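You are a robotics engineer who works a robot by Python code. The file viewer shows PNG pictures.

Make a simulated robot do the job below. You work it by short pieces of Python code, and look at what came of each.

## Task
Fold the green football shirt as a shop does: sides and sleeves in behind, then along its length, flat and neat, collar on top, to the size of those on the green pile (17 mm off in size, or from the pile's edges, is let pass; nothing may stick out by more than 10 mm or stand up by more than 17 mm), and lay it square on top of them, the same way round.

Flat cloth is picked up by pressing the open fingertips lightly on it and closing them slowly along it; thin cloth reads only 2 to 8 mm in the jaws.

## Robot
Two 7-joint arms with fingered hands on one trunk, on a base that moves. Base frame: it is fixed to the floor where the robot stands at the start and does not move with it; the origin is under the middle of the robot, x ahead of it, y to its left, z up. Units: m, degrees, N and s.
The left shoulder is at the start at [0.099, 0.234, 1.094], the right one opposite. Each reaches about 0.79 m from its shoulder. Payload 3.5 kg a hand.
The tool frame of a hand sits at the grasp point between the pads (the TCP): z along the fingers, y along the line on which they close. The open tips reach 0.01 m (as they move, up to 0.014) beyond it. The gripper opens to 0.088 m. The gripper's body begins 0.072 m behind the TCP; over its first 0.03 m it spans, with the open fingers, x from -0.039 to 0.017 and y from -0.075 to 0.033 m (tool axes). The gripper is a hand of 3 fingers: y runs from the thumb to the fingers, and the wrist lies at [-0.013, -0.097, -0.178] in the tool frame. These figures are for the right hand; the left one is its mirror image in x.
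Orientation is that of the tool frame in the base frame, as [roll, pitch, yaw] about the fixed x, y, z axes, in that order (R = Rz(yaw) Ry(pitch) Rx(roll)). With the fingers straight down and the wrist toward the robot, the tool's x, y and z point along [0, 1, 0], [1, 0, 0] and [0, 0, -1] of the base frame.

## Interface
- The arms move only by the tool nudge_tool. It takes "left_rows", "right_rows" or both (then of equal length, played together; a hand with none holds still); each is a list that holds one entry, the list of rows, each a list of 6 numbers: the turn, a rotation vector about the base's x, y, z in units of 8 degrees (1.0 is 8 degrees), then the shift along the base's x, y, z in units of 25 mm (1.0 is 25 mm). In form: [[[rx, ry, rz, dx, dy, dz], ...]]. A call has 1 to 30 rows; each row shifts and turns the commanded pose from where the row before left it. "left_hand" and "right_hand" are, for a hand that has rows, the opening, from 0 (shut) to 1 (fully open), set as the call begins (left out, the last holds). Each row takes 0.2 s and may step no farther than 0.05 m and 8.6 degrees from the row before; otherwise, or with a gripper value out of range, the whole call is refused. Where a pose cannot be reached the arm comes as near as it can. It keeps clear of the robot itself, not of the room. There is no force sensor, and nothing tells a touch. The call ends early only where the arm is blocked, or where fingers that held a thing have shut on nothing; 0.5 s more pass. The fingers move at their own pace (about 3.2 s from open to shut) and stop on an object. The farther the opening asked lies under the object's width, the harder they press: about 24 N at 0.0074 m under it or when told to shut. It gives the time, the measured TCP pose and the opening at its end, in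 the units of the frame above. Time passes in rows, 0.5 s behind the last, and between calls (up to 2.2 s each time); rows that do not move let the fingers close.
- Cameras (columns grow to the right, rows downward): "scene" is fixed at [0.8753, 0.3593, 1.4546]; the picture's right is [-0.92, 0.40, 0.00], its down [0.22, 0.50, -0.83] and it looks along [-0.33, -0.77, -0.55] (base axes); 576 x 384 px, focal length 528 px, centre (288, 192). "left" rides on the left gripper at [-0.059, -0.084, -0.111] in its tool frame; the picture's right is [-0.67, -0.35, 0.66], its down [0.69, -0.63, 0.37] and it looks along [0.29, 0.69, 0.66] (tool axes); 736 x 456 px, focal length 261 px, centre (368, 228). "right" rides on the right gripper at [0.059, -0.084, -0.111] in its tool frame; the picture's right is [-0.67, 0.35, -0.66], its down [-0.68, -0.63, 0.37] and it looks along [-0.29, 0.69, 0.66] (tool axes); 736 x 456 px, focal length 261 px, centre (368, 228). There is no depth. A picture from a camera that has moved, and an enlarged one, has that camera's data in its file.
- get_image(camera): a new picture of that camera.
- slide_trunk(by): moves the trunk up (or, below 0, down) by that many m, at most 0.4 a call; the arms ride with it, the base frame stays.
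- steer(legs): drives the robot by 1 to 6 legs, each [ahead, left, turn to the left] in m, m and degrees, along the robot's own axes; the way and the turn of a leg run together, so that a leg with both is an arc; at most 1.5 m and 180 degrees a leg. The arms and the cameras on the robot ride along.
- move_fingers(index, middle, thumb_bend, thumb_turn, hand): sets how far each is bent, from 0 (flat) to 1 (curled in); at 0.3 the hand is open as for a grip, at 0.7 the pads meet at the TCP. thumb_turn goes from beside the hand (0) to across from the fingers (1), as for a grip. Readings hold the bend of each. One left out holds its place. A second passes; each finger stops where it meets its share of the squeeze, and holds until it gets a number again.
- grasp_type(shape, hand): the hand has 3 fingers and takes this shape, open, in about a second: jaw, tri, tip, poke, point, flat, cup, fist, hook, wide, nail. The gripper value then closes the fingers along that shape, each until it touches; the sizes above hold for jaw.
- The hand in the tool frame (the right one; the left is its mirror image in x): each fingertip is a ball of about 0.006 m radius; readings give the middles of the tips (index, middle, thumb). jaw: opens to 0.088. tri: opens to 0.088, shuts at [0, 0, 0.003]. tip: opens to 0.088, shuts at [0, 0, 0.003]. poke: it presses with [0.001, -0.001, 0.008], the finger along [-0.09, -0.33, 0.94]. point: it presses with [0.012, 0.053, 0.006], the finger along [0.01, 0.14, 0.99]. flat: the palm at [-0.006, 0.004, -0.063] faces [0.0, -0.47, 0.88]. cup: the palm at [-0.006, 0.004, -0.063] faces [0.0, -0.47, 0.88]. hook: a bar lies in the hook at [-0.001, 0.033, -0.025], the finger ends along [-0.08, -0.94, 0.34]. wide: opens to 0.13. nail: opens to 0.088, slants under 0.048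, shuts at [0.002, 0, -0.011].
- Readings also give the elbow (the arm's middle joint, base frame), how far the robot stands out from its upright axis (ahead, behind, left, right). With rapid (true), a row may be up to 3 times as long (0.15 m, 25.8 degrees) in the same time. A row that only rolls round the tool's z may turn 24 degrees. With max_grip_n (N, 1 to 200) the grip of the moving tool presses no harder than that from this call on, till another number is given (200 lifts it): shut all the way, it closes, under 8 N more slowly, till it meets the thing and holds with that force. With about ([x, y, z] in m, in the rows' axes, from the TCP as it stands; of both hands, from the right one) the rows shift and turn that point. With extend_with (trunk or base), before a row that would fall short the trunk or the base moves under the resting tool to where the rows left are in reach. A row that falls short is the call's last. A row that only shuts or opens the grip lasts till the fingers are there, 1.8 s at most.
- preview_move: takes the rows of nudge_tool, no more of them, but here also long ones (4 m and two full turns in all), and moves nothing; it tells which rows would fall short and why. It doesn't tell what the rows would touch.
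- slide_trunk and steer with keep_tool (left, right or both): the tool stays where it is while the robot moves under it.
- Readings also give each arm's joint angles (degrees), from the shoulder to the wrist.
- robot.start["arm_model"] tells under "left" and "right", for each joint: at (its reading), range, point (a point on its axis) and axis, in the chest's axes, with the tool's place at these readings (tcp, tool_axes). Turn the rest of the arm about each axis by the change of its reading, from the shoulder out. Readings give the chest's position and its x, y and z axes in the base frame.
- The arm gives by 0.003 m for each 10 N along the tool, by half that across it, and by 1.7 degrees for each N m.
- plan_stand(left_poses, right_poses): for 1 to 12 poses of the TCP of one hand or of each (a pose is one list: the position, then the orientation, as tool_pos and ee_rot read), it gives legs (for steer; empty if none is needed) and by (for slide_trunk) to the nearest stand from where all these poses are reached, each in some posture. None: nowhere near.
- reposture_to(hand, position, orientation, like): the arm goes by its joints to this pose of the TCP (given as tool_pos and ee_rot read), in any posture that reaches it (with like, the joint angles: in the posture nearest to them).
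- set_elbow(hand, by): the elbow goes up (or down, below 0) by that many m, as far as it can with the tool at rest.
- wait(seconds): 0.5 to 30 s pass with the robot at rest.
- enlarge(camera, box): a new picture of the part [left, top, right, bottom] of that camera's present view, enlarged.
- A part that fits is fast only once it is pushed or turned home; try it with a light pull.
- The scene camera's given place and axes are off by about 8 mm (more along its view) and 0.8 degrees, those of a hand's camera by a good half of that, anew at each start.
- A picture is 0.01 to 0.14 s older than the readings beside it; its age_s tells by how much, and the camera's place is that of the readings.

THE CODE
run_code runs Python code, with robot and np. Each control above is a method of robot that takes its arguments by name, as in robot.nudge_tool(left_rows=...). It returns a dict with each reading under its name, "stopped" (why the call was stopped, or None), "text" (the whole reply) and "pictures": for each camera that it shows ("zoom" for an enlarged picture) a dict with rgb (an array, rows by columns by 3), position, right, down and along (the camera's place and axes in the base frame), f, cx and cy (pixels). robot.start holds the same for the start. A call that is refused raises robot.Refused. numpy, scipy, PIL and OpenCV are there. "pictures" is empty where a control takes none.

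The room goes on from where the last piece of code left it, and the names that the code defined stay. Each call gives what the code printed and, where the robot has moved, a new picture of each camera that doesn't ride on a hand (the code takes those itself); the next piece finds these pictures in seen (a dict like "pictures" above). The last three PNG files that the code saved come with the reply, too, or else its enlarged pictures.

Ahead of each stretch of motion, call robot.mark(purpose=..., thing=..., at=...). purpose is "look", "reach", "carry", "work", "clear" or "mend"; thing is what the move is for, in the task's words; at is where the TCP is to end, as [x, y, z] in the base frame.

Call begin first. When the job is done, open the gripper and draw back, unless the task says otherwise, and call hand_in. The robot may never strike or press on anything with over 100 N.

Request:
begin()

```text
The code runs in /workdir/runs/start0.
time: 0.0
left_tool_pos: [0.5312, 0.0184, 1.0545]
left_ee_rot: [-179.9, 0.0, 90.1]
left_gripper_width: 0.0877
left_shape: jaw
left_bend: [0.3, 0.3, 0.3, 0.97]
left_fingertips: [[-0.006, 0.0482, 0.0013], [0.0087, 0.0502, 0.0033], [0.0, -0.0498, 0.0013]]
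left_joint angles: [97.6, 35.7, -46.7, 102.4, 110.3, -139.6, 126.9]
left_elbow: [0.396, 0.289, 1.108]
right_tool_pos: [0.4156, -0.3755, 1.1214]
right_ee_rot: [-179.9, -0.1, 90.0]
right_gripper_width: 0.0877
right_shape: jaw
right_bend: [0.3, 0.3, 0.3, 0.97]
right_fingertips: [[0.0049, 0.0492, 0.0014], [-0.0092, 0.0495, 0.0029], [-0.0001, -0.0506, 0.001]]
right_joint angles: [66.5, 126.7, -29.9, 120.3, -90.4, 77.9, -172.2]
right_elbow: [0.058, -0.496, 1.237]
trunk travel left (down, up): [-0.166, 0.289]
robot x, y, heading: [0.0009, -0.0011, 0.0]
stands out: [0.6, 0.23, 0.35, 0.57]
chest position: [0.0378, -0.0009, 1.0882]
chest axes: [[0.9756, 0.0002, -0.2196], [0.0, 1.0, 0.0008], [0.2196, -0.0008, 0.9756]]
at 0 s; pictures: scene
```

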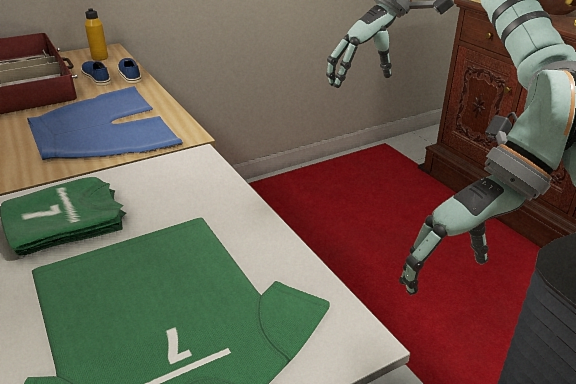

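```python
from PIL import Image
import json
print(robot.start.keys())
for k,v in robot.start.items():
    if k not in ('pictures','text'): print(k, v)
def save(p,name,scale=1):
    im=Image.fromarray(p['rgb'].astype(np.uint8))
    if scale!=1: im=im.resize((int(im.width*scale),int(im.height*scale)),Image.LANCZOS)
    im.save(name)
P0={}
for c in ['scene','left','right']:
    r=robot.get_image(camera=c)
    p=r['pictures'][c]; P0[c]=p
    print(c,{k:v for k,v in p.items() if k!='rgb'})
    save(p,f'{c}0.png',2 if c=='scene' else 1.5)
```

```text
dict_keys(['stopped', 'text', 'time', 'left_tool_pos', 'left_ee_rot', 'left_gripper_width', 'left_shape', 'left_bend', 'left_fingertips', 'left_joint angles', 'left_elbow', 'right_tool_pos', 'right_ee_rot', 'right_gripper_width', 'right_shape', 'right_bend', 'right_fingertips', 'right_joint angles', 'right_elbow', 'trunk travel left (down, up)', 'robot x, y, heading', 'stands out', 'chest position', 'chest axes', 'pictures', 'arm_model'])
stopped None
time 0.0
left_tool_pos [0.5312, 0.0184, 1.0545]
left_ee_rot [-179.9, 0.0, 90.1]
left_gripper_width 0.0877
left_shape jaw
left_bend [0.3, 0.3, 0.3, 0.97]
left_fingertips [[-0.006, 0.0482, 0.0013], [0.0087, 0.0502, 0.0033], [0.0, -0.0498, 0.0013]]
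left_joint angles [97.6, 35.7, -46.7, 102.4, 110.3, -139.6, 126.9]
left_elbow [0.396, 0.289, 1.108]
right_tool_pos [0.4156, -0.3755, 1.1214]
right_ee_rot [-179.9, -0.1, 90.0]
right_gripper_width 0.0877
right_shape jaw
right_bend [0.3, 0.3, 0.3, 0.97]
right_fingertips [[0.0049, 0.0492, 0.0014], [-0.0092, 0.0495, 0.0029], [-0.0001, -0.0506, 0.001]]
right_joint angles [66.5, 126.7, -29.9, 120.3, -90.4, 77.9, -172.2]
right_elbow [0.058, -0.496, 1.237]
trunk travel left (down, up) [-0.166, 0.289]
robot x, y, heading [0.0009, -0.0011, 0.0]
stands out [0.6, 0.23, 0.35, 0.57]
chest position [0.0378, -0.0009, 1.0882]
chest axes [[0.9756, 0.0002, -0.2196], [0.0, 1.0, 0.0008], [0.2196, -0.0008, 0.9756]]
arm_model {'left': {'at': [97.59, 35.7, -46.73, 102.35, 110.3, -139.63, 126.91], 'range': [[-66.0, 170.0], [-23.0, 147.0], [-147.0, 147.0], [2.0, 144.0], [-164.0, 164.0], [-164.0, 164.0], [-172.0, 172.0]], 'point': [[0.0385, 0.1739, -0.0024], [0.0583, 0.2346, 0.0191], [0.1431, 0.2587, 0.0385], [0.3452, 0.2897, 0.0976], [0.3664, 0.209, 0.1448], [0.3535, 0.0329, 0.2261], [0.3954, 0.0329, 0.1906]], 'axis': [[0.0004, -0.9556, -0.2947], [-0.1339, -0.2921, 0.947], [-0.9396, -0.2663, -0.215], [0.3134, -0.417, -0.8532], [0.0667, 0.9059, -0.4182], [-0.8301, 0.5181, -0.206], [-0.7629, 0.0002, 0.6466]], 'slides': [False, False, False, False, False, False, False], 'tcp': [0.4871, 0.0201, 0.074], 'tool_axes': [[-0.0018, 1.0, -0.0024], [0.9755, 0.0023, 0.2201], [0.2201, -0.0019, -0.9755]]}, 'right': {'at': [66.54, 126.65, -29.9, 120.28, -90.38, 77.89, -172.24], 'range': [[-66.0, 170.0], [-23.0, 147.0], [-147.0, 147.0], [2.0, 144.0], [-164.0, 164.0], [-164.0, 164.0], [-172.0, 172.0]], 'point': [[0.0385, -0.1721, -0.0021], [0.0567, -0.236, 0.0094], [0.029, -0.3138, 0.046], [-0.0132, -0.4947, 0.1497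], [0.0658, -0.4744, 0.2002], [0.226, -0.3864, 0.2665], [0.2679, -0.3864, 0.2309]], 'axis': [[-0.0007, -0.9551, 0.2963], [-0.3965, -0.2717, -0.8769], [-0.3066, -0.8612, 0.4055], [-0.5525, 0.5079, 0.6609], [0.8239, 0.4527, 0.3409], [0.3061, 0.8581, -0.4122], [0.7623, 0.0001, -0.6472]], 'slides': [False, False, False, False, False, False, False], 'tcp': [0.3595, -0.3737, 0.1143], 'tool_axes': [[0.0006, 1.0, 0.0008], [0.9757, -0.0007, 0.2193], [0.2193, 0.0006, -0.9757]]}}
scene {'position': array([0.8753, 0.3593, 1.4546]), 'right': array([-0.9168,  0.3994,  0.    ]), 'down': array([ 0.2197,  0.5044, -0.835 ]), 'along': array([-0.3335, -0.7656, -0.5502]), 'f': 527.5, 'cx': 288.0, 'cy': 192.0, 'age_s': 0.055}
left {'position': array([ 0.4469, -0.0407,  1.1652]), 'right': array([-0.3481, -0.6704, -0.6553]), 'down': array([-0.6316,  0.6843, -0.3646]), 'along': array([ 0.6928,  0.2869, -0.6616]), 'f': 261.0, 'cx': 368.0, 'cy': 228.0, 'age_s': 0.034}
right {'position': array([ 0.3322, -0.3163,  1.2322]), 'right': array([ 0.3498, -0.6721,  0.6527]), 'down': array([-0.6309, -0.684 , -0.3663]), 'along': array([ 0.6926, -0.2836, -0.6632]), 'f': 261.0, 'cx': 368.0, 'cy': 228.0, 'age_s': 0.04}
at 0 s; pictures: scene0.png, left0.png, right0.png
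```

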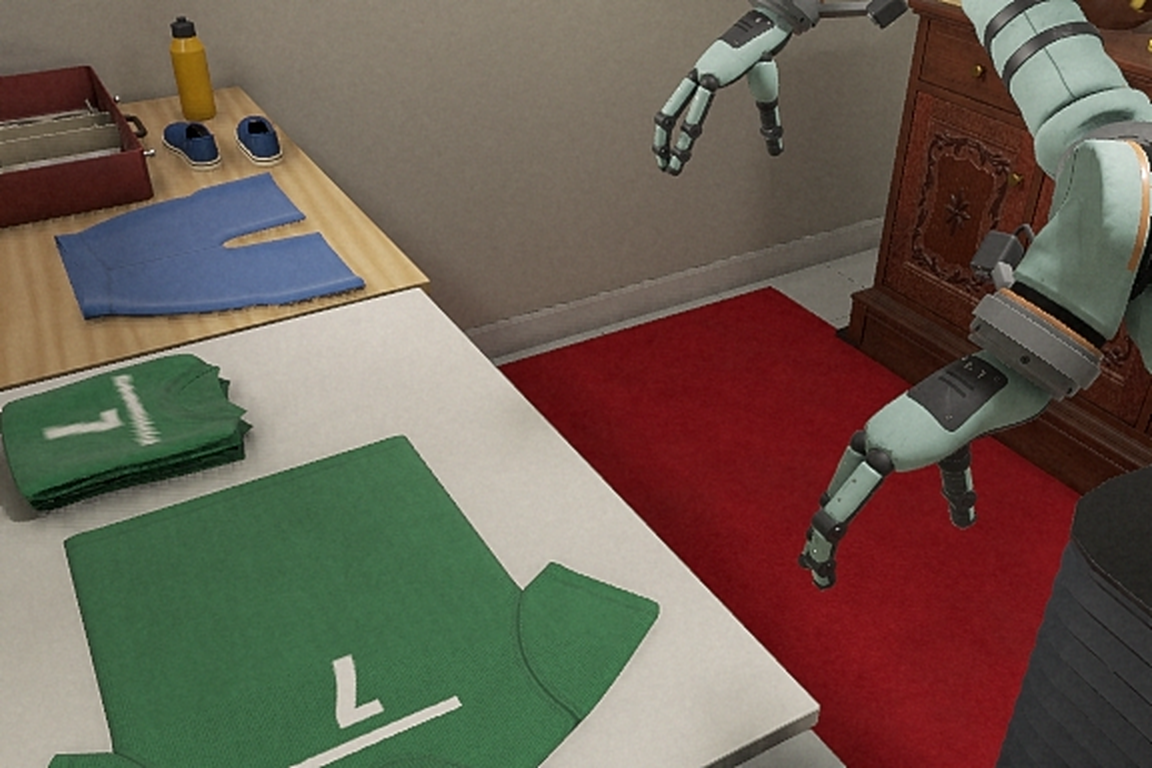

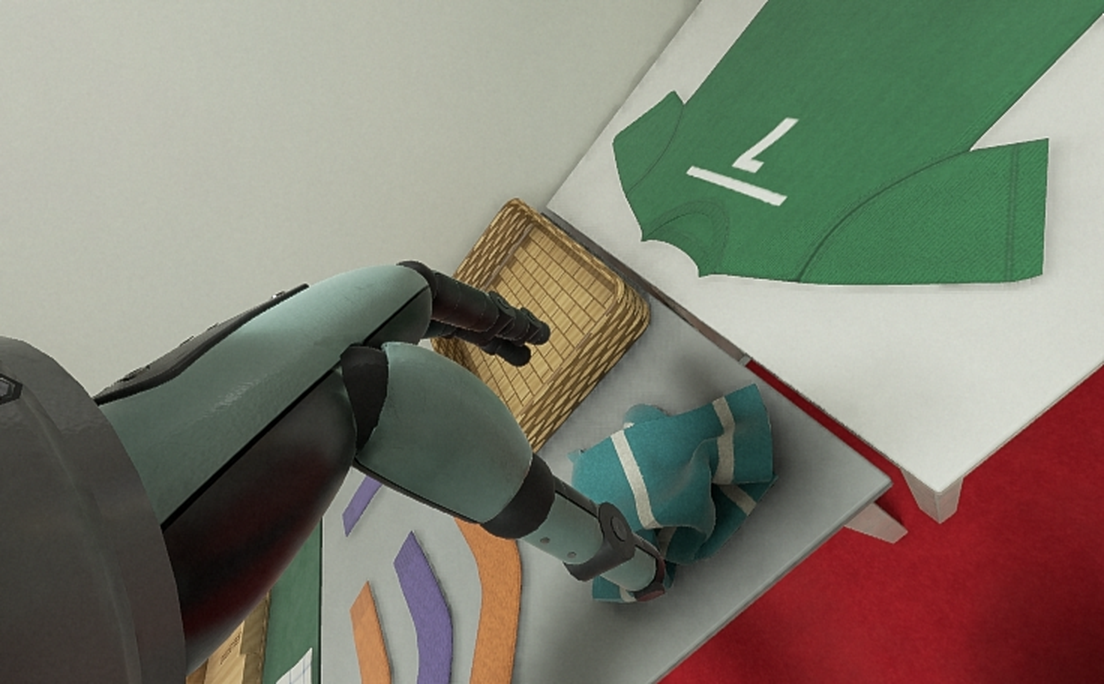

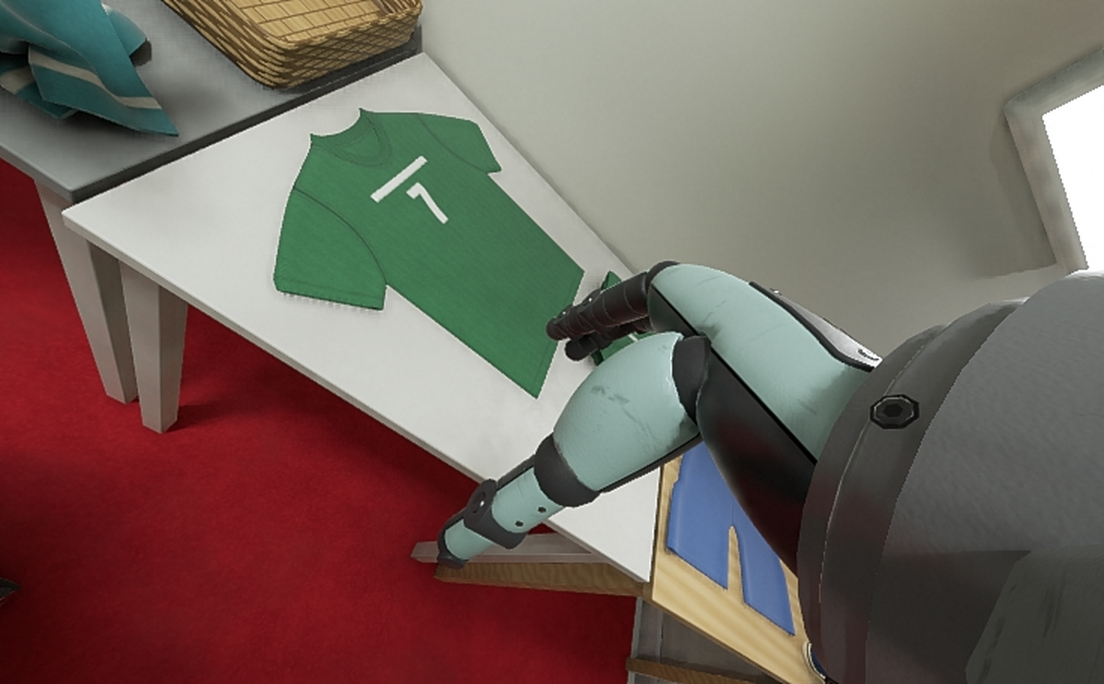

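```python
def zoom(cam,box,name):
    r=robot.enlarge(camera=cam,box=box)
    p=r['pictures']['zoom']; save(p,name); print(name,p['rgb'].shape,{k:v for k,v in p.items() if k!='rgb'})
    return p
Z1=zoom('scene',[0,160,144,266],'z1.png')
Z2=zoom('left',[390,40,570,210],'z2.png')
Z3=zoom('right',[170,50,430,280],'z3.png')
```

```text
z1.png (384, 576, 3) {'position': array([0.8753, 0.3593, 1.4546]), 'right': array([-0.9168,  0.3994,  0.    ]), 'down': array([ 0.2197,  0.5044, -0.835 ]), 'along': array([-0.3335, -0.7656, -0.5502]), 'f': 1911.0, 'cx': 1043.3, 'cy': 115.9, 'age_s': 0.055}
z2.png (456, 736, 3) {'position': array([ 0.4469, -0.0407,  1.1652]), 'right': array([-0.3481, -0.6704, -0.6553]), 'down': array([-0.6316,  0.6843, -0.3646]), 'along': array([ 0.6928,  0.2869, -0.6616]), 'f': 700.2, 'cx': 67.6, 'cy': 504.3, 'age_s': 0.034}
z3.png (456, 736, 3) {'position': array([ 0.3322, -0.3163,  1.2322]), 'right': array([ 0.3498, -0.6721,  0.6527]), 'down': array([-0.6309, -0.684 , -0.3663]), 'along': array([ 0.6926, -0.2836, -0.6632]), 'f': 517.5, 'cx': 502.8, 'cy': 352.9, 'age_s': 0.04}
at 0 s; pictures: z1.png, z2.png, z3.png
```

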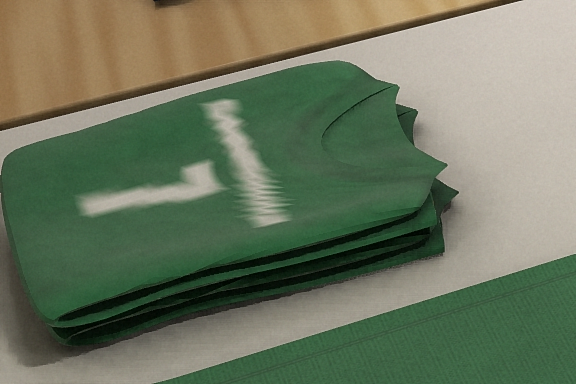

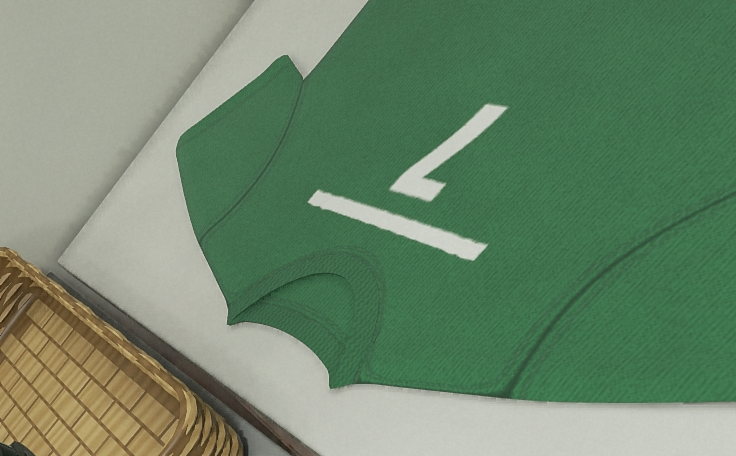

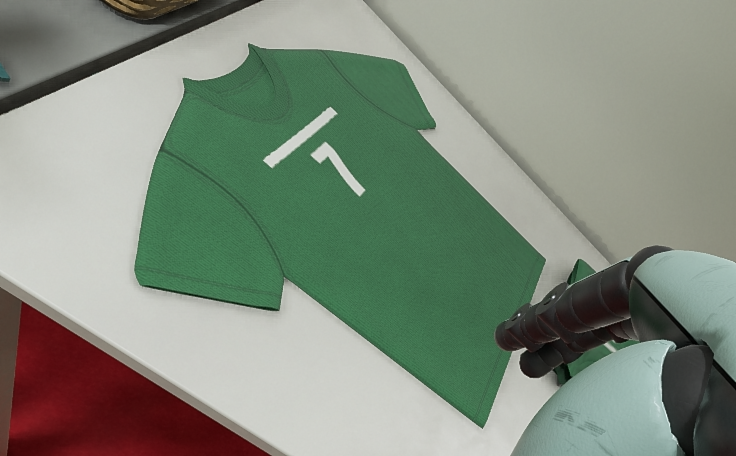

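```python
def ray(p,u,v):
    d=np.array(p['along'])+np.array(p['right'])*(u-p['cx'])/p['f']+np.array(p['down'])*(v-p['cy'])/p['f']
    return np.array(p['position']),d/np.linalg.norm(d)
def onz(p,u,v,z):
    o,d=ray(p,u,v); return o+d*(z-o[2])/d[2]
def proj(p,X):
    X=np.asarray(X,float); d=X-np.array(p['position'])
    zz=d@np.array(p['along'])
    return np.stack([p['cx']+p['f']*(d@np.array(p['right']))/zz,p['cy']+p['f']*(d@np.array(p['down']))/zz],-1)
def tri(obs):
    A=np.zeros((3,3));b=np.zeros(3)
    for p,u,v in obs:
        o,d=ray(p,u,v);M=np.eye(3)-np.outer(d,d);A+=M;b+=M@o
    X=np.linalg.solve(A,b)
    return X,[np.round(proj(p,X)-[u,v],1) for p,u,v in obs]
S,L,R=P0['scene'],P0['left'],P0['right']
np.set_printoptions(precision=4,suppress=True)
print('table corner near left',tri([(S,409,353.5),(L,938/1.5,491/1.5),(R,63/1.5,211/1.5)]))
print('table corner near right',tri([(S,210,143.5),(R,651/1.5,581/1.5)]))
print('table far left',tri([(L,547/1.5,205/1.5),(R,424/1.5,53/1.5)]))
print('near sleeve low',tri([(S,276,281),(L,1049/1.5,138/1.5),(Z3,280,310)]))
print('near sleeve up',tri([(S,329.5,303),(L,1043/1.5,274/1.5),(Z3,136,281)]))
print('near armpit',tri([(S,261,295),(L,970/1.5,150/1.5),(Z3,285,277)]))
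print('hem near',tri([(S,201.5,217.5),(Z3,483,428)]))
print('hem far',tri([(S,32.5,270.5),(Z3,545,260)]))
print('7 foot',tri([(S,171.5,329),(Z2,497,105),(Z3,362,193)]))
print('collar near',tri([(Z2,331,388),(Z3,183,78)]))
print('collar far',tri([(Z2,228,324),(Z3,249,43)]))
```

```text
table corner near left (array([ 0.4803, -0.0672,  0.7948]), [array([ 2.2, -1.6]), array([-8. , -3.4]), array([0.9, 3.4])])
table corner near right (array([ 0.5726, -0.8448,  0.7974]), [array([0.5, 0.8]), array([ 1.1, -0. ])])
table far left (array([ 1.0764, -0.0023,  0.8025]), [array([0.6, 0.5]), array([ 0.5, -0.6])])
near sleeve low (array([ 0.6111, -0.2913,  0.8035]), [array([ 2.1, -1.1]), array([-8.4,  2.9]), array([3.9, 3.3])])
near sleeve up (array([ 0.5453, -0.2071,  0.8018]), [array([ 3.1, -1.8]), array([-11.7,   1.8]), array([6.7, 5.6])])
near armpit (array([ 0.6461, -0.2729,  0.7985]), [array([ 2.8, -0.7]), array([-7.2,  2.5]), array([5.1, 3.6])])
hem near (array([ 0.6819, -0.5304,  0.7976]), [array([1.7, 1.8]), array([ 4.5, -0.7])])
hem far (array([ 1.0119, -0.4947,  0.7954]), [array([2.2, 2.8]), array([ 4.1, -0.7])])
7 foot (array([ 0.8078, -0.2561,  0.799 ]), [array([2.9, 0.2]), array([-8.6,  5.9]), array([5.5, 2.4])])
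collar near (array([ 0.7294, -0.0741,  0.8058]), [array([0.2, 0.3]), array([ 0.2, -0.1])])
collar far (array([ 0.8341, -0.0621,  0.8062]), [array([0.4, 0.5]), array([ 0.3, -0.3])])
at 0 s; pictures: none, as the robot has not moved
```

```python
import cv2
def ortho(p,z,x0=0.4,x1=1.2,y0=-0.95,y1=0.1,res=0.001,grid=True):
    xs=np.arange(x1,x0,-res); ys=np.arange(y1,y0,-res)
    X,Y=np.meshgrid(xs,ys,indexing='ij')
    W=np.stack([X,Y,np.full_like(X,z)],-1)
    uv=proj(p,W).astype(np.float32)
    front=((W-np.array(p['position']))@np.array(p['along']))>0
    im=cv2.remap(p['rgb'].astype(np.uint8),uv[...,0]-0.5,uv[...,1]-0.5,cv2.INTER_CUBIC)
    im[~front]=0
    if grid:
        im=im.copy(); ov=im.copy()
        st=0.05
        for x in np.arange(np.ceil(x0/st)*st,x1,st):
            r=int(round((x1-x)/res)); cv2.line(ov,(0,r),(im.shape[1],r),(255,255,0),1); cv2.putText(im,f'{x:.2f}',(2,r-2),0,0.4,(255,0,255),1);cv2.putText(ov,f'{x:.2f}',(2,r-2),0,0.4,(255,0,255),1)
        for y in np.arange(np.ceil(y0/st)*st,y1,st):
            c=int(round((y1-y)/res)); cv2.line(ov,(c,0),(c,im.shape[0]),(255,255,0),1); cv2.putText(im,f'{y:.2f}',(c+2,12),0,0.4,(255,0,255),1);cv2.putText(ov,f'{y:.2f}',(c+2,12),0,0.4,(255,0,255),1)
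        im=cv2.addWeighted(im,0.7,ov,0.3,0)
    return im
for n,p in [('S',S),('L',L),('R',R)]:
    Image.fromarray(ortho(p,0.802)).save(f'o{n}.png')
```

```text
at 0 s; pictures: oS.png, oL.png, oR.png
```

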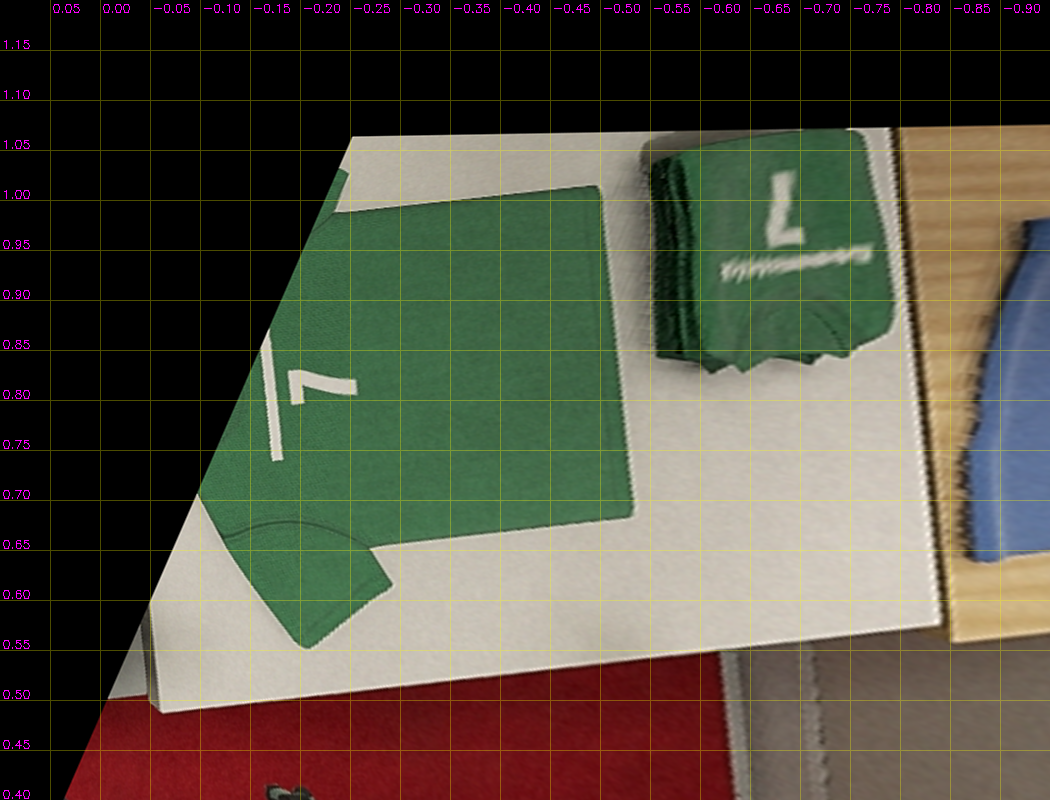

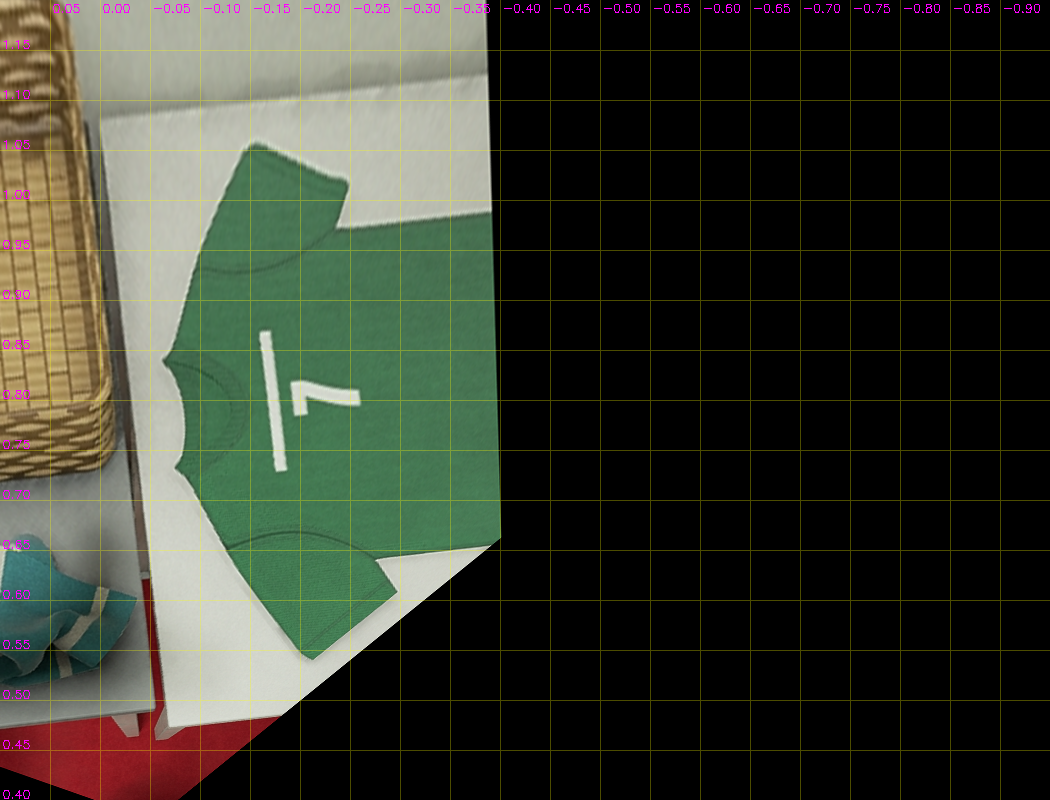

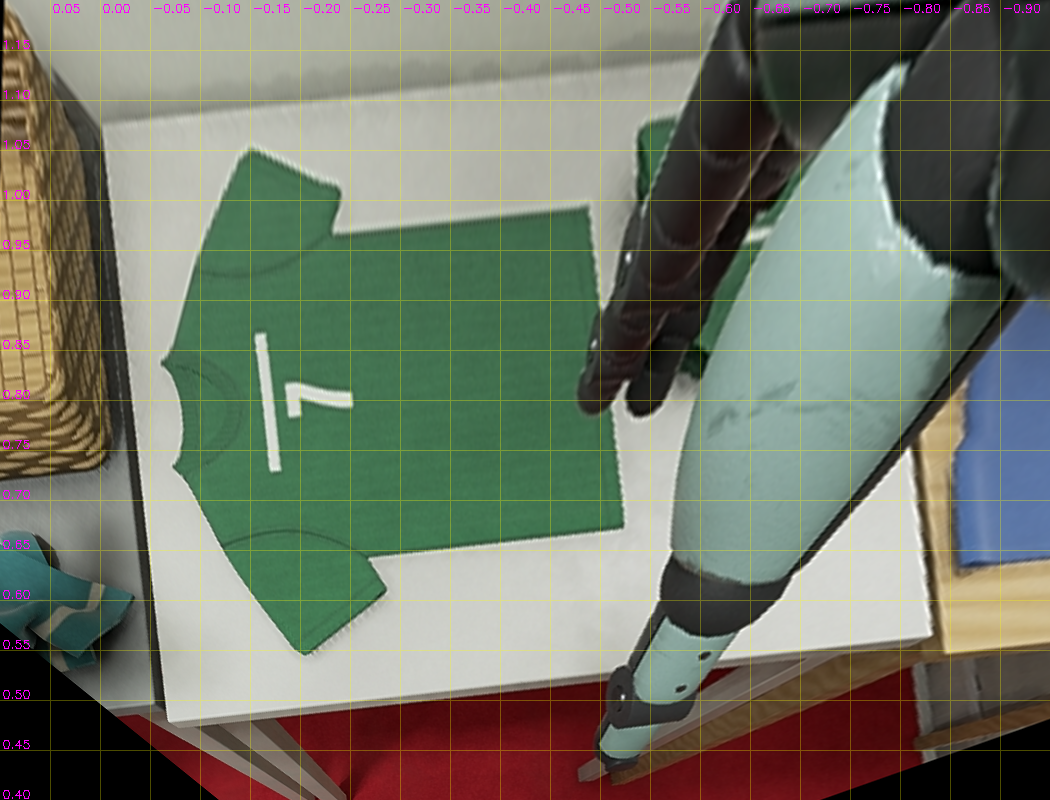

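```python
Z4=zoom('scene',[60,170,156,234],'z4.png')
Z5=zoom('scene',[0,200,96,264],'z5.png')
Z6=zoom('right',[170,160,293,236],'z6.png')
for n in ['z4','z5','z6']:
    im=Image.open(n+'.png'); im.resize((im.width*2,im.height*2),Image.LANCZOS).save(n+'.png')
```

```text
z4.png (384, 576, 3) {'position': array([0.8753, 0.3593, 1.4546]), 'right': array([-0.9168,  0.3994,  0.    ]), 'down': array([ 0.2197,  0.5044, -0.835 ]), 'along': array([-0.3335, -0.7656, -0.5502]), 'f': 3165.1, 'cx': 1368.0, 'cy': 132.0, 'age_s': 0.055}
z5.png (384, 576, 3) {'position': array([0.8753, 0.3593, 1.4546]), 'right': array([-0.9168,  0.3994,  0.    ]), 'down': array([ 0.2197,  0.5044, -0.835 ]), 'along': array([-0.3335, -0.7656, -0.5502]), 'f': 3165.1, 'cx': 1728.0, 'cy': -48.0, 'age_s': 0.055}
z6.png (456, 736, 3) {'position': array([ 0.3322, -0.3163,  1.2322]), 'right': array([ 0.3498, -0.6721,  0.6527]), 'down': array([-0.6309, -0.684 , -0.3663]), 'along': array([ 0.6926, -0.2836, -0.6632]), 'f': 1562.0, 'cx': 1184.8, 'cy': 407.5, 'age_s': 0.04}
at 0 s; pictures: z4.png, z5.png, z6.png
```

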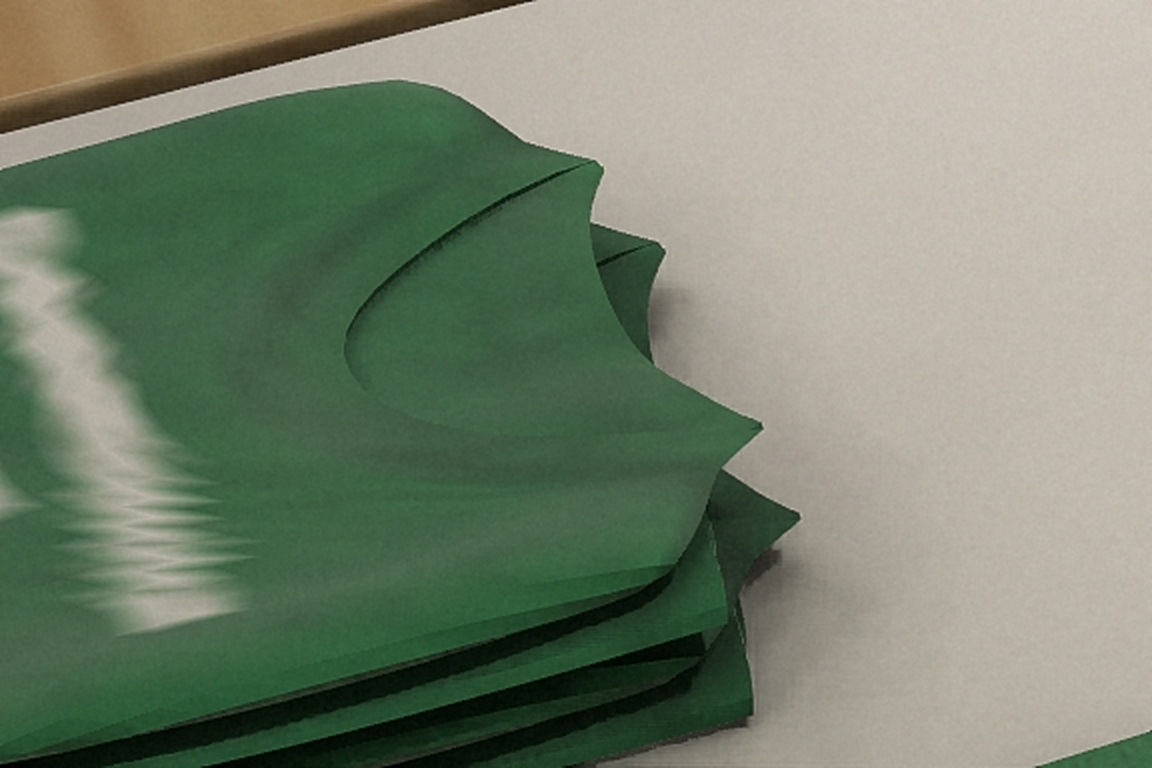

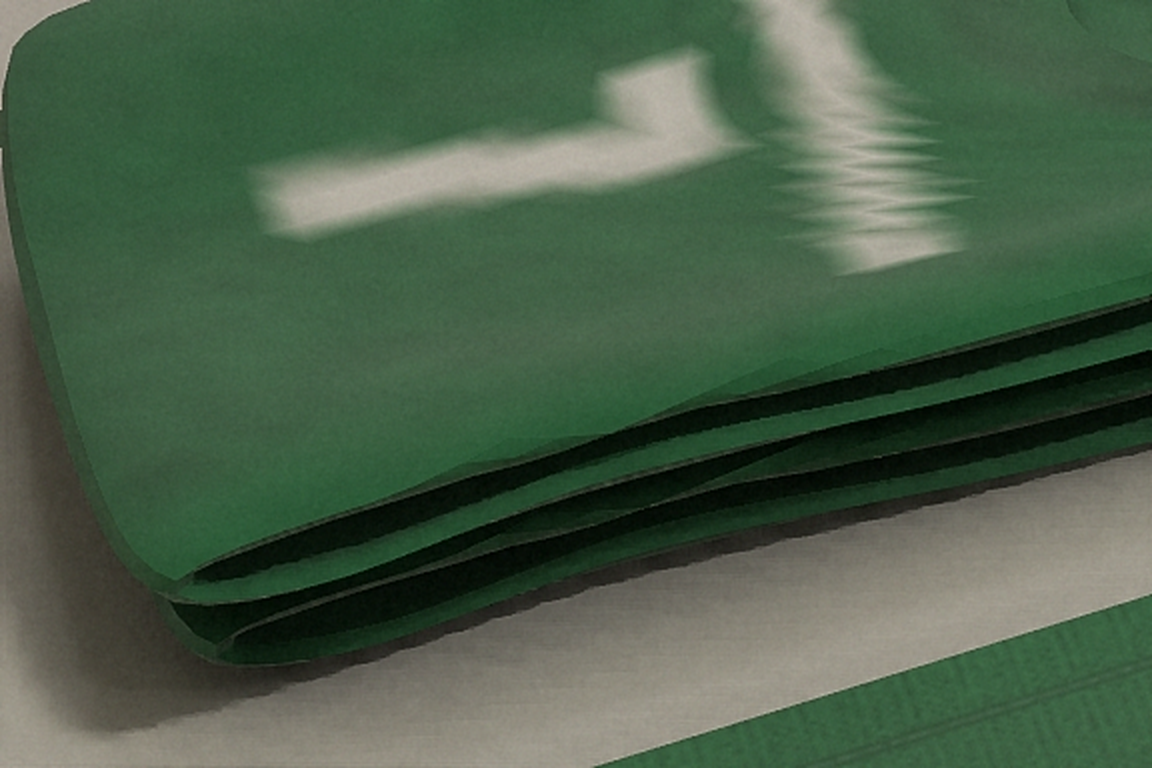

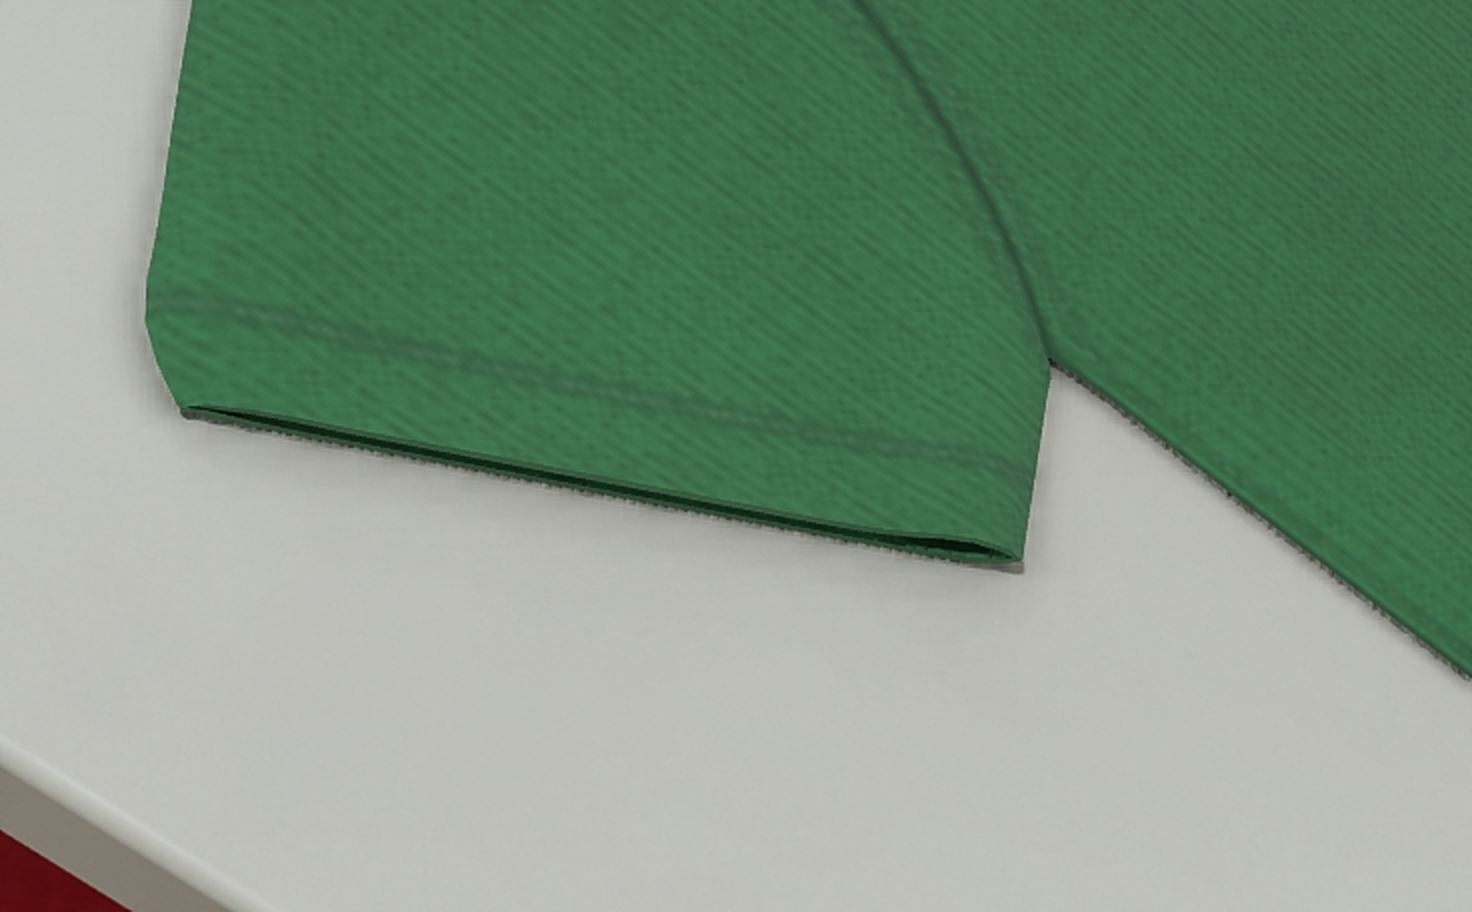

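```python
from scipy.spatial.transform import Rotation as Ro
from scipy.optimize import least_squares
TH=np.radians(6.5); A=np.array([np.cos(TH),np.sin(TH),0]); B=np.array([-np.sin(TH),np.cos(TH),0]); ZU=np.array([0,0,1.])
def W(a,b,z): return a*A+b*B+z*ZU
def T(X): X=np.asarray(X); return np.array([X@A,X@B,X[2]])
R0=np.array([[0,1,0],[1,0,0],[0,0,-1.]]).T
def ori(yaw=0,tilt=0,roll=0):
    # yaw about z (table frame); tilt>0: fingers point ahead (toward tool +y); roll about tool y
    return Ro.from_euler('z',yaw+6.5,degrees=True).as_matrix()@Ro.from_euler('y',-tilt,degrees=True).as_matrix()@Ro.from_euler('x',roll,degrees=True).as_matrix()@R0
def eul(Rm): return Ro.from_matrix(Rm).as_euler('xyz',degrees=True)
def pose(a,b,z,**k): return [float(v) for v in list(W(a,b,z))+list(eul(ori(**k)))]
print(ori(tilt=30)[:,2])
def brief(r): 
    print({k:v for k,v in r.items() if k not in('pictures','text')})
r=robot.plan_stand(left_poses=[pose(0.677,-0.2,0.8),pose(0.867,-0.2,0.8),pose(0.87,-0.2,0.81,tilt=-30),pose(0.67,-0.2,0.81,tilt=30),pose(0.77,-0.2,0.98)],
  right_poses=[pose(0.677,-0.58,0.8),pose(0.867,-0.58,0.8),pose(0.87,-0.58,0.81,tilt=-30),pose(0.67,-0.58,0.81,tilt=30),pose(0.77,-0.58,0.98)])
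brief(r); print(r['text'])
r=robot.plan_stand(left_poses=[pose(0.98,-0.67,0.85)],right_poses=[pose(0.98,-0.83,0.85)])
print(r['text'])
r=robot.plan_stand(left_poses=[pose(0.98,-0.67,0.85,tilt=-25)],right_poses=[pose(0.98,-0.83,0.85,tilt=-25)])
print(r['text'])
r=robot.plan_stand(left_poses=[pose(0.85,-0.38,0.8,yaw=-90)],right_poses=[pose(0.69,-0.38,0.8,yaw=-90)])
print(r['text'])
```

```text
[ 0.4968  0.0566 -0.866 ]
{'stopped': None, 'legs': [[0.375, -0.525, 0.0], [0.0, 0.0, 15.0]], 'by': 0.0}
legs: [[0.375, -0.525, 0.0], [0.0, 0.0, 15.0]]
by: 0.0
legs: [[0.45, -0.525, 0.0]]
by: 0.0
legs: [[0.45, -0.525, 0.0]]
by: 0.0
legs: [[0.375, -0.375, 0.0]]
by: 0.0
at 0 s; pictures: scene
```

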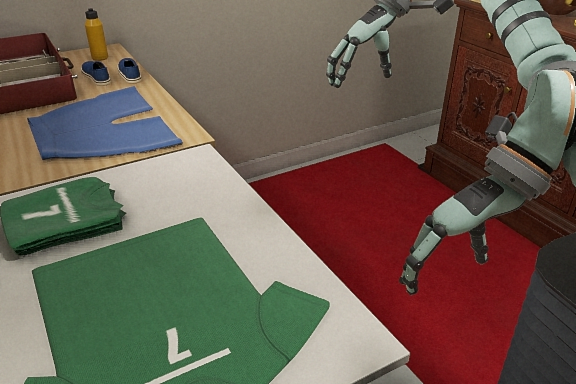

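```python
AM=robot.start['arm_model']
def fk_chest(side,q):
    m=AM[side]; Rm=np.eye(3); t=np.zeros(3); pts=[]
    for i in range(7):
        p=np.array(m['point'][i]); ax=np.array(m['axis'][i]); ax=ax/np.linalg.norm(ax)
        pts.append(Rm@p+t)
        Ri=Ro.from_rotvec(ax*np.radians(q[i]-m['at'][i])).as_matrix()
        t=t+Rm@(p-Ri@p); Rm=Rm@Ri
    return Rm@np.array(m['tcp'])+t, Rm@np.array(m['tool_axes']).T, np.array(pts)
C0=np.array(robot.start['chest position']); CA0=np.array(robot.start['chest axes']).T
def fk(side,q,C=C0,CA=CA0):
    p,Rm,pts=fk_chest(side,q); return C+CA@p, CA@Rm, C+pts@CA.T
for s in ['left','right']:
    p,Rm,pts=fk(s,AM[s]['at']); print(p,eul(Rm)); print(pts)
def ik(side,p,Rm,q0,C=C0,CA=CA0,reg=1e-5,margin=2):
    rg=np.array(AM[side]['range']); lo=rg[:,0]+margin; hi=rg[:,1]-margin
    q0=np.clip(np.array(q0,float),lo+1e-3,hi-1e-3)
    def f(q):
        pp,RR,_=fk(side,q,C,CA)
        return np.concatenate([pp-p,0.2*Ro.from_matrix(RR@Rm.T).as_rotvec(),reg*(q-q0)])
    r=least_squares(f,q0,bounds=(lo,hi),max_nfev=80)
    return r.x,np.linalg.norm(r.fun[:6])
rng=np.random.default_rng(0)
def iks(side,p,Rm,n=12,C=C0,CA=CA0):
    rg=np.array(AM[side]['range']); out=[]
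    for i in range(n):
        q,e=ik(side,p,Rm,rng.uniform(rg[:,0],rg[:,1]),C,CA,reg=1e-6)
        out.append((e,q))
    out.sort(key=lambda t:t[0]); return out
for x in [0.5,0.6,0.7,0.75,0.8]:
    o=iks('left',np.array([x,0.2,0.8]),ori(yaw=-6.5),8)
    print(x,[(round(e,4),np.round(q).astype(int).tolist()) for e,q in o[:4]])
```

```text
[0.5293 0.0192 1.0534] [179.9708   0.0637  90.1318]
[[0.0748 0.173  1.0775]
 [0.0989 0.2337 1.0942]
 [0.1859 0.2578 1.0945]
 [0.396  0.2888 1.1078]
 [0.4271 0.2081 1.1492]
 [0.4323 0.0319 1.2312]
 [0.4654 0.0319 1.1873]]
[ 0.4136 -0.3746  1.1205] [-179.9819   -0.0823   89.9587]
[[ 0.0749 -0.173   1.0776]
 [ 0.0952 -0.2369  1.0847]
 [ 0.0762 -0.3147  1.1265]
 [ 0.0578 -0.4957  1.2368]
 [ 0.146  -0.4754  1.2687]
 [ 0.3168 -0.3875  1.2983]
 [ 0.3499 -0.3874  1.2543]]
0.5 [(np.float64(0.0), [105, 68, -116, 124, -162, 63, -92]), (np.float64(0.0), [112, 65, -125, 124, 50, -59, 128]), (np.float64(0.0), [99, 69, -109, 124, -162, 66, -97]), (np.float64(0.0), [99, 69, -109, 124, -162, 66, -97])]
0.6 [(np.float64(0.0), [64, 56, -55, 100, 64, -81, 83]), (np.float64(0.0), [46, 35, -22, 99, 56, -100, 67]), (np.float64(0.0), [123, -21, 144, 99, 118, 52, 88]), (np.float64(0.0), [104, 59, -113, 100, -143, 50, -103])]
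0.7 [(np.float64(0.0), [59, 19, -7, 67, 40, -89, 42]), (np.float64(0.0), [71, -12, 51, 68, 128, 83, 136]), (np.float64(0.0), [75, 44, -59, 68, -150, 68, -153]), (np.float64(0.0), [60, 8, 10, 67, 27, -91, 31])]
0.75 [(np.float64(0.0), [103, -2, 124, 43, 87, 46, 137]), (np.float64(0.0), [78, 31, -48, 43, 65, -64, 45]), (np.float64(0.0172), [94, 17, -145, 4, -33, 50, 170]), (np.float64(0.0183), [81, 21, -22, 24, -162, 65, 170])]
0.8 [(np.float64(0.0206), [90, 21, -74, 11, 93, -45, 25]), (np.float64(0.0207), [90, 21, -72, 11, 91, -45, 25]), (np.float64(0.0207), [88, 19, -40, 11, 62, -49, 23]), (np.float64(0.0207), [87, 18, -31, 11, 54, -49, 23])]
at 0 s; pictures: none, as the robot has not moved
```

```python
for z in [0,0.1,0.2,0.3]: print('dark thing',z,onz(R,12,393,z))
print('leg foot',T(onz(R,162/1.5,432/1.5,0.0)), 'other',T(onz(R,125/1.5,402/1.5,0.0)))
print('leg right foot',T(onz(R,415/1.5,552/1.5,0.0)))
def rows_to(p0,R0m,p1,R1m,n):
    rv=Ro.from_matrix(R1m@R0m.T).as_rotvec(degrees=True)/8/n; d=(np.array(p1)-np.array(p0))/0.025/n
    return [[float(v) for v in list(rv)+list(d)] for i in range(n)]
def rot(e): return Ro.from_euler('xyz',e,degrees=True).as_matrix()
st=robot.start
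for x in [0.75,0.8,0.85,0.9]:
    r=robot.preview_move(left_rows=[rows_to(st['left_tool_pos'],rot(st['left_ee_rot']),[x,0.2,0.8],ori(yaw=-6.5),10)])
    print(x,r['text'])
r=robot.preview_move(right_rows=[rows_to(st['right_tool_pos'],rot(st['right_ee_rot']),[0.65,-0.2,0.8],ori(yaw=-6.5),10)]);print(r['text'])
r=robot.preview_move(right_rows=[rows_to(st['right_tool_pos'],rot(st['right_ee_rot']),[0.47,-0.2,0.8],ori(yaw=-6.5),10)]);print(r['text'])
r=robot.preview_move(left_rows=[rows_to(st['left_tool_pos'],rot(st['left_ee_rot']),[0.47,0.2,0.8],ori(yaw=-6.5),10)]);print(r['text'])
Z7=zoom('right',[0,330,160,456],'z7.png')
Z8=zoom('scene',[420,200,576,384],'z8.png')
```

```text
dark thing 0 [ 0.2056 -0.1777  0.    ]
dark thing 0.1 [ 0.2159 -0.189   0.1   ]
dark thing 0.2 [ 0.2262 -0.2002  0.2   ]
dark thing 0.3 [ 0.2364 -0.2115  0.3   ]
leg foot [ 0.4915 -0.1714  0.    ] other [ 0.5112 -0.078   0.    ]
leg right foot [ 0.5018 -0.8489  0.    ]
0.75 every row is in reach
left fingertips at the last pose, as now bent (base frame): [[0.798, 0.196, 0.798], [0.799, 0.21, 0.797], [0.699, 0.201, 0.799]]
0.8 left hand would fall short: row 10 (row 10: the arm is stretched; short by 0.033 m and 0.0 degrees; the last pose is in reach with the trunk moved by -0.15 m; with extend_with the robot looks for a place from which the rows are in reach)
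left fingertips at the last pose, as now bent (base frame): [[0.848, 0.196, 0.798], [0.849, 0.21, 0.797], [0.749, 0.201, 0.799]]
0.85 left hand would fall short: row 8, 9, 10 (row 8: the arm is stretched; short by 0.007 m and 0.0 degrees; the last pose is in reach with the trunk moved by -0.15 m; with extend_with the robot looks for a place from which the rows are in reach)
left fingertips at the last pose, as now bent (base frame): [[0.898, 0.196, 0.798], [0.899, 0.21, 0.797], [0.799, 0.201, 0.799]]
0.9 left hand would fall short: row 7, 8, 9, 10 (row 7: the arm is stretched; short by 0.011 m and 0.0 degrees; no clear posture reaches the last pose from here; it does with the base 0.1 m ahead and 0.0 to the left and the trunk moved by -0.15; with extend_with the robot looks for a place from which the rows are in reach)
left fingertips at the last pose, as now bent (base frame): [[0.948, 0.196, 0.798], [0.949, 0.21, 0.797], [0.849, 0.201, 0.799]]
every row is in reach
right fingertips at the last pose, as now bent (base frame): [[0.697, -0.195, 0.798], [0.698, -0.209, 0.797], [0.598, -0.2, 0.799]]
right hand would fall short: row 10 (row 10: joint 5 at its end (1 is at the shoulder); short by 0.021 m and 0.0 degrees; another posture of the arm reaches the last pose; with extend_with the robot looks for a place from which the rows are in reach)
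right fingertips at the last pose, as now bent (base frame): [[0.517, -0.195, 0.798], [0.518, -0.209, 0.797], [0.418, -0.2, 0.799]]
every row is in reach
left fingertips at the last pose, as now bent (base frame): [[0.518, 0.196, 0.798], [0.519, 0.21, 0.797], [0.419, 0.201, 0.799]]
z7.png (456, 736, 3) {'position': array([ 0.3322, -0.3163,  1.2322]), 'right': array([ 0.3498, -0.6721,  0.6527]), 'down': array([-0.6309, -0.684 , -0.3663]), 'along': array([ 0.6926, -0.2836, -0.6632]), 'f': 944.7, 'cx': 1331.8, 'cy': -369.1, 'age_s': 0.04}
z8.png (384, 576, 3) {'position': array([0.8753, 0.3593, 1.4546]), 'right': array([-0.9168,  0.3994,  0.    ]), 'down': array([ 0.2197,  0.5044, -0.835 ]), 'along': array([-0.3335, -0.7656, -0.5502]), 'f': 1100.9, 'cx': -25.0, 'cy': -16.7, 'age_s': 0.055}
at 0 s; pictures: scene, z7.png, z8.png
```

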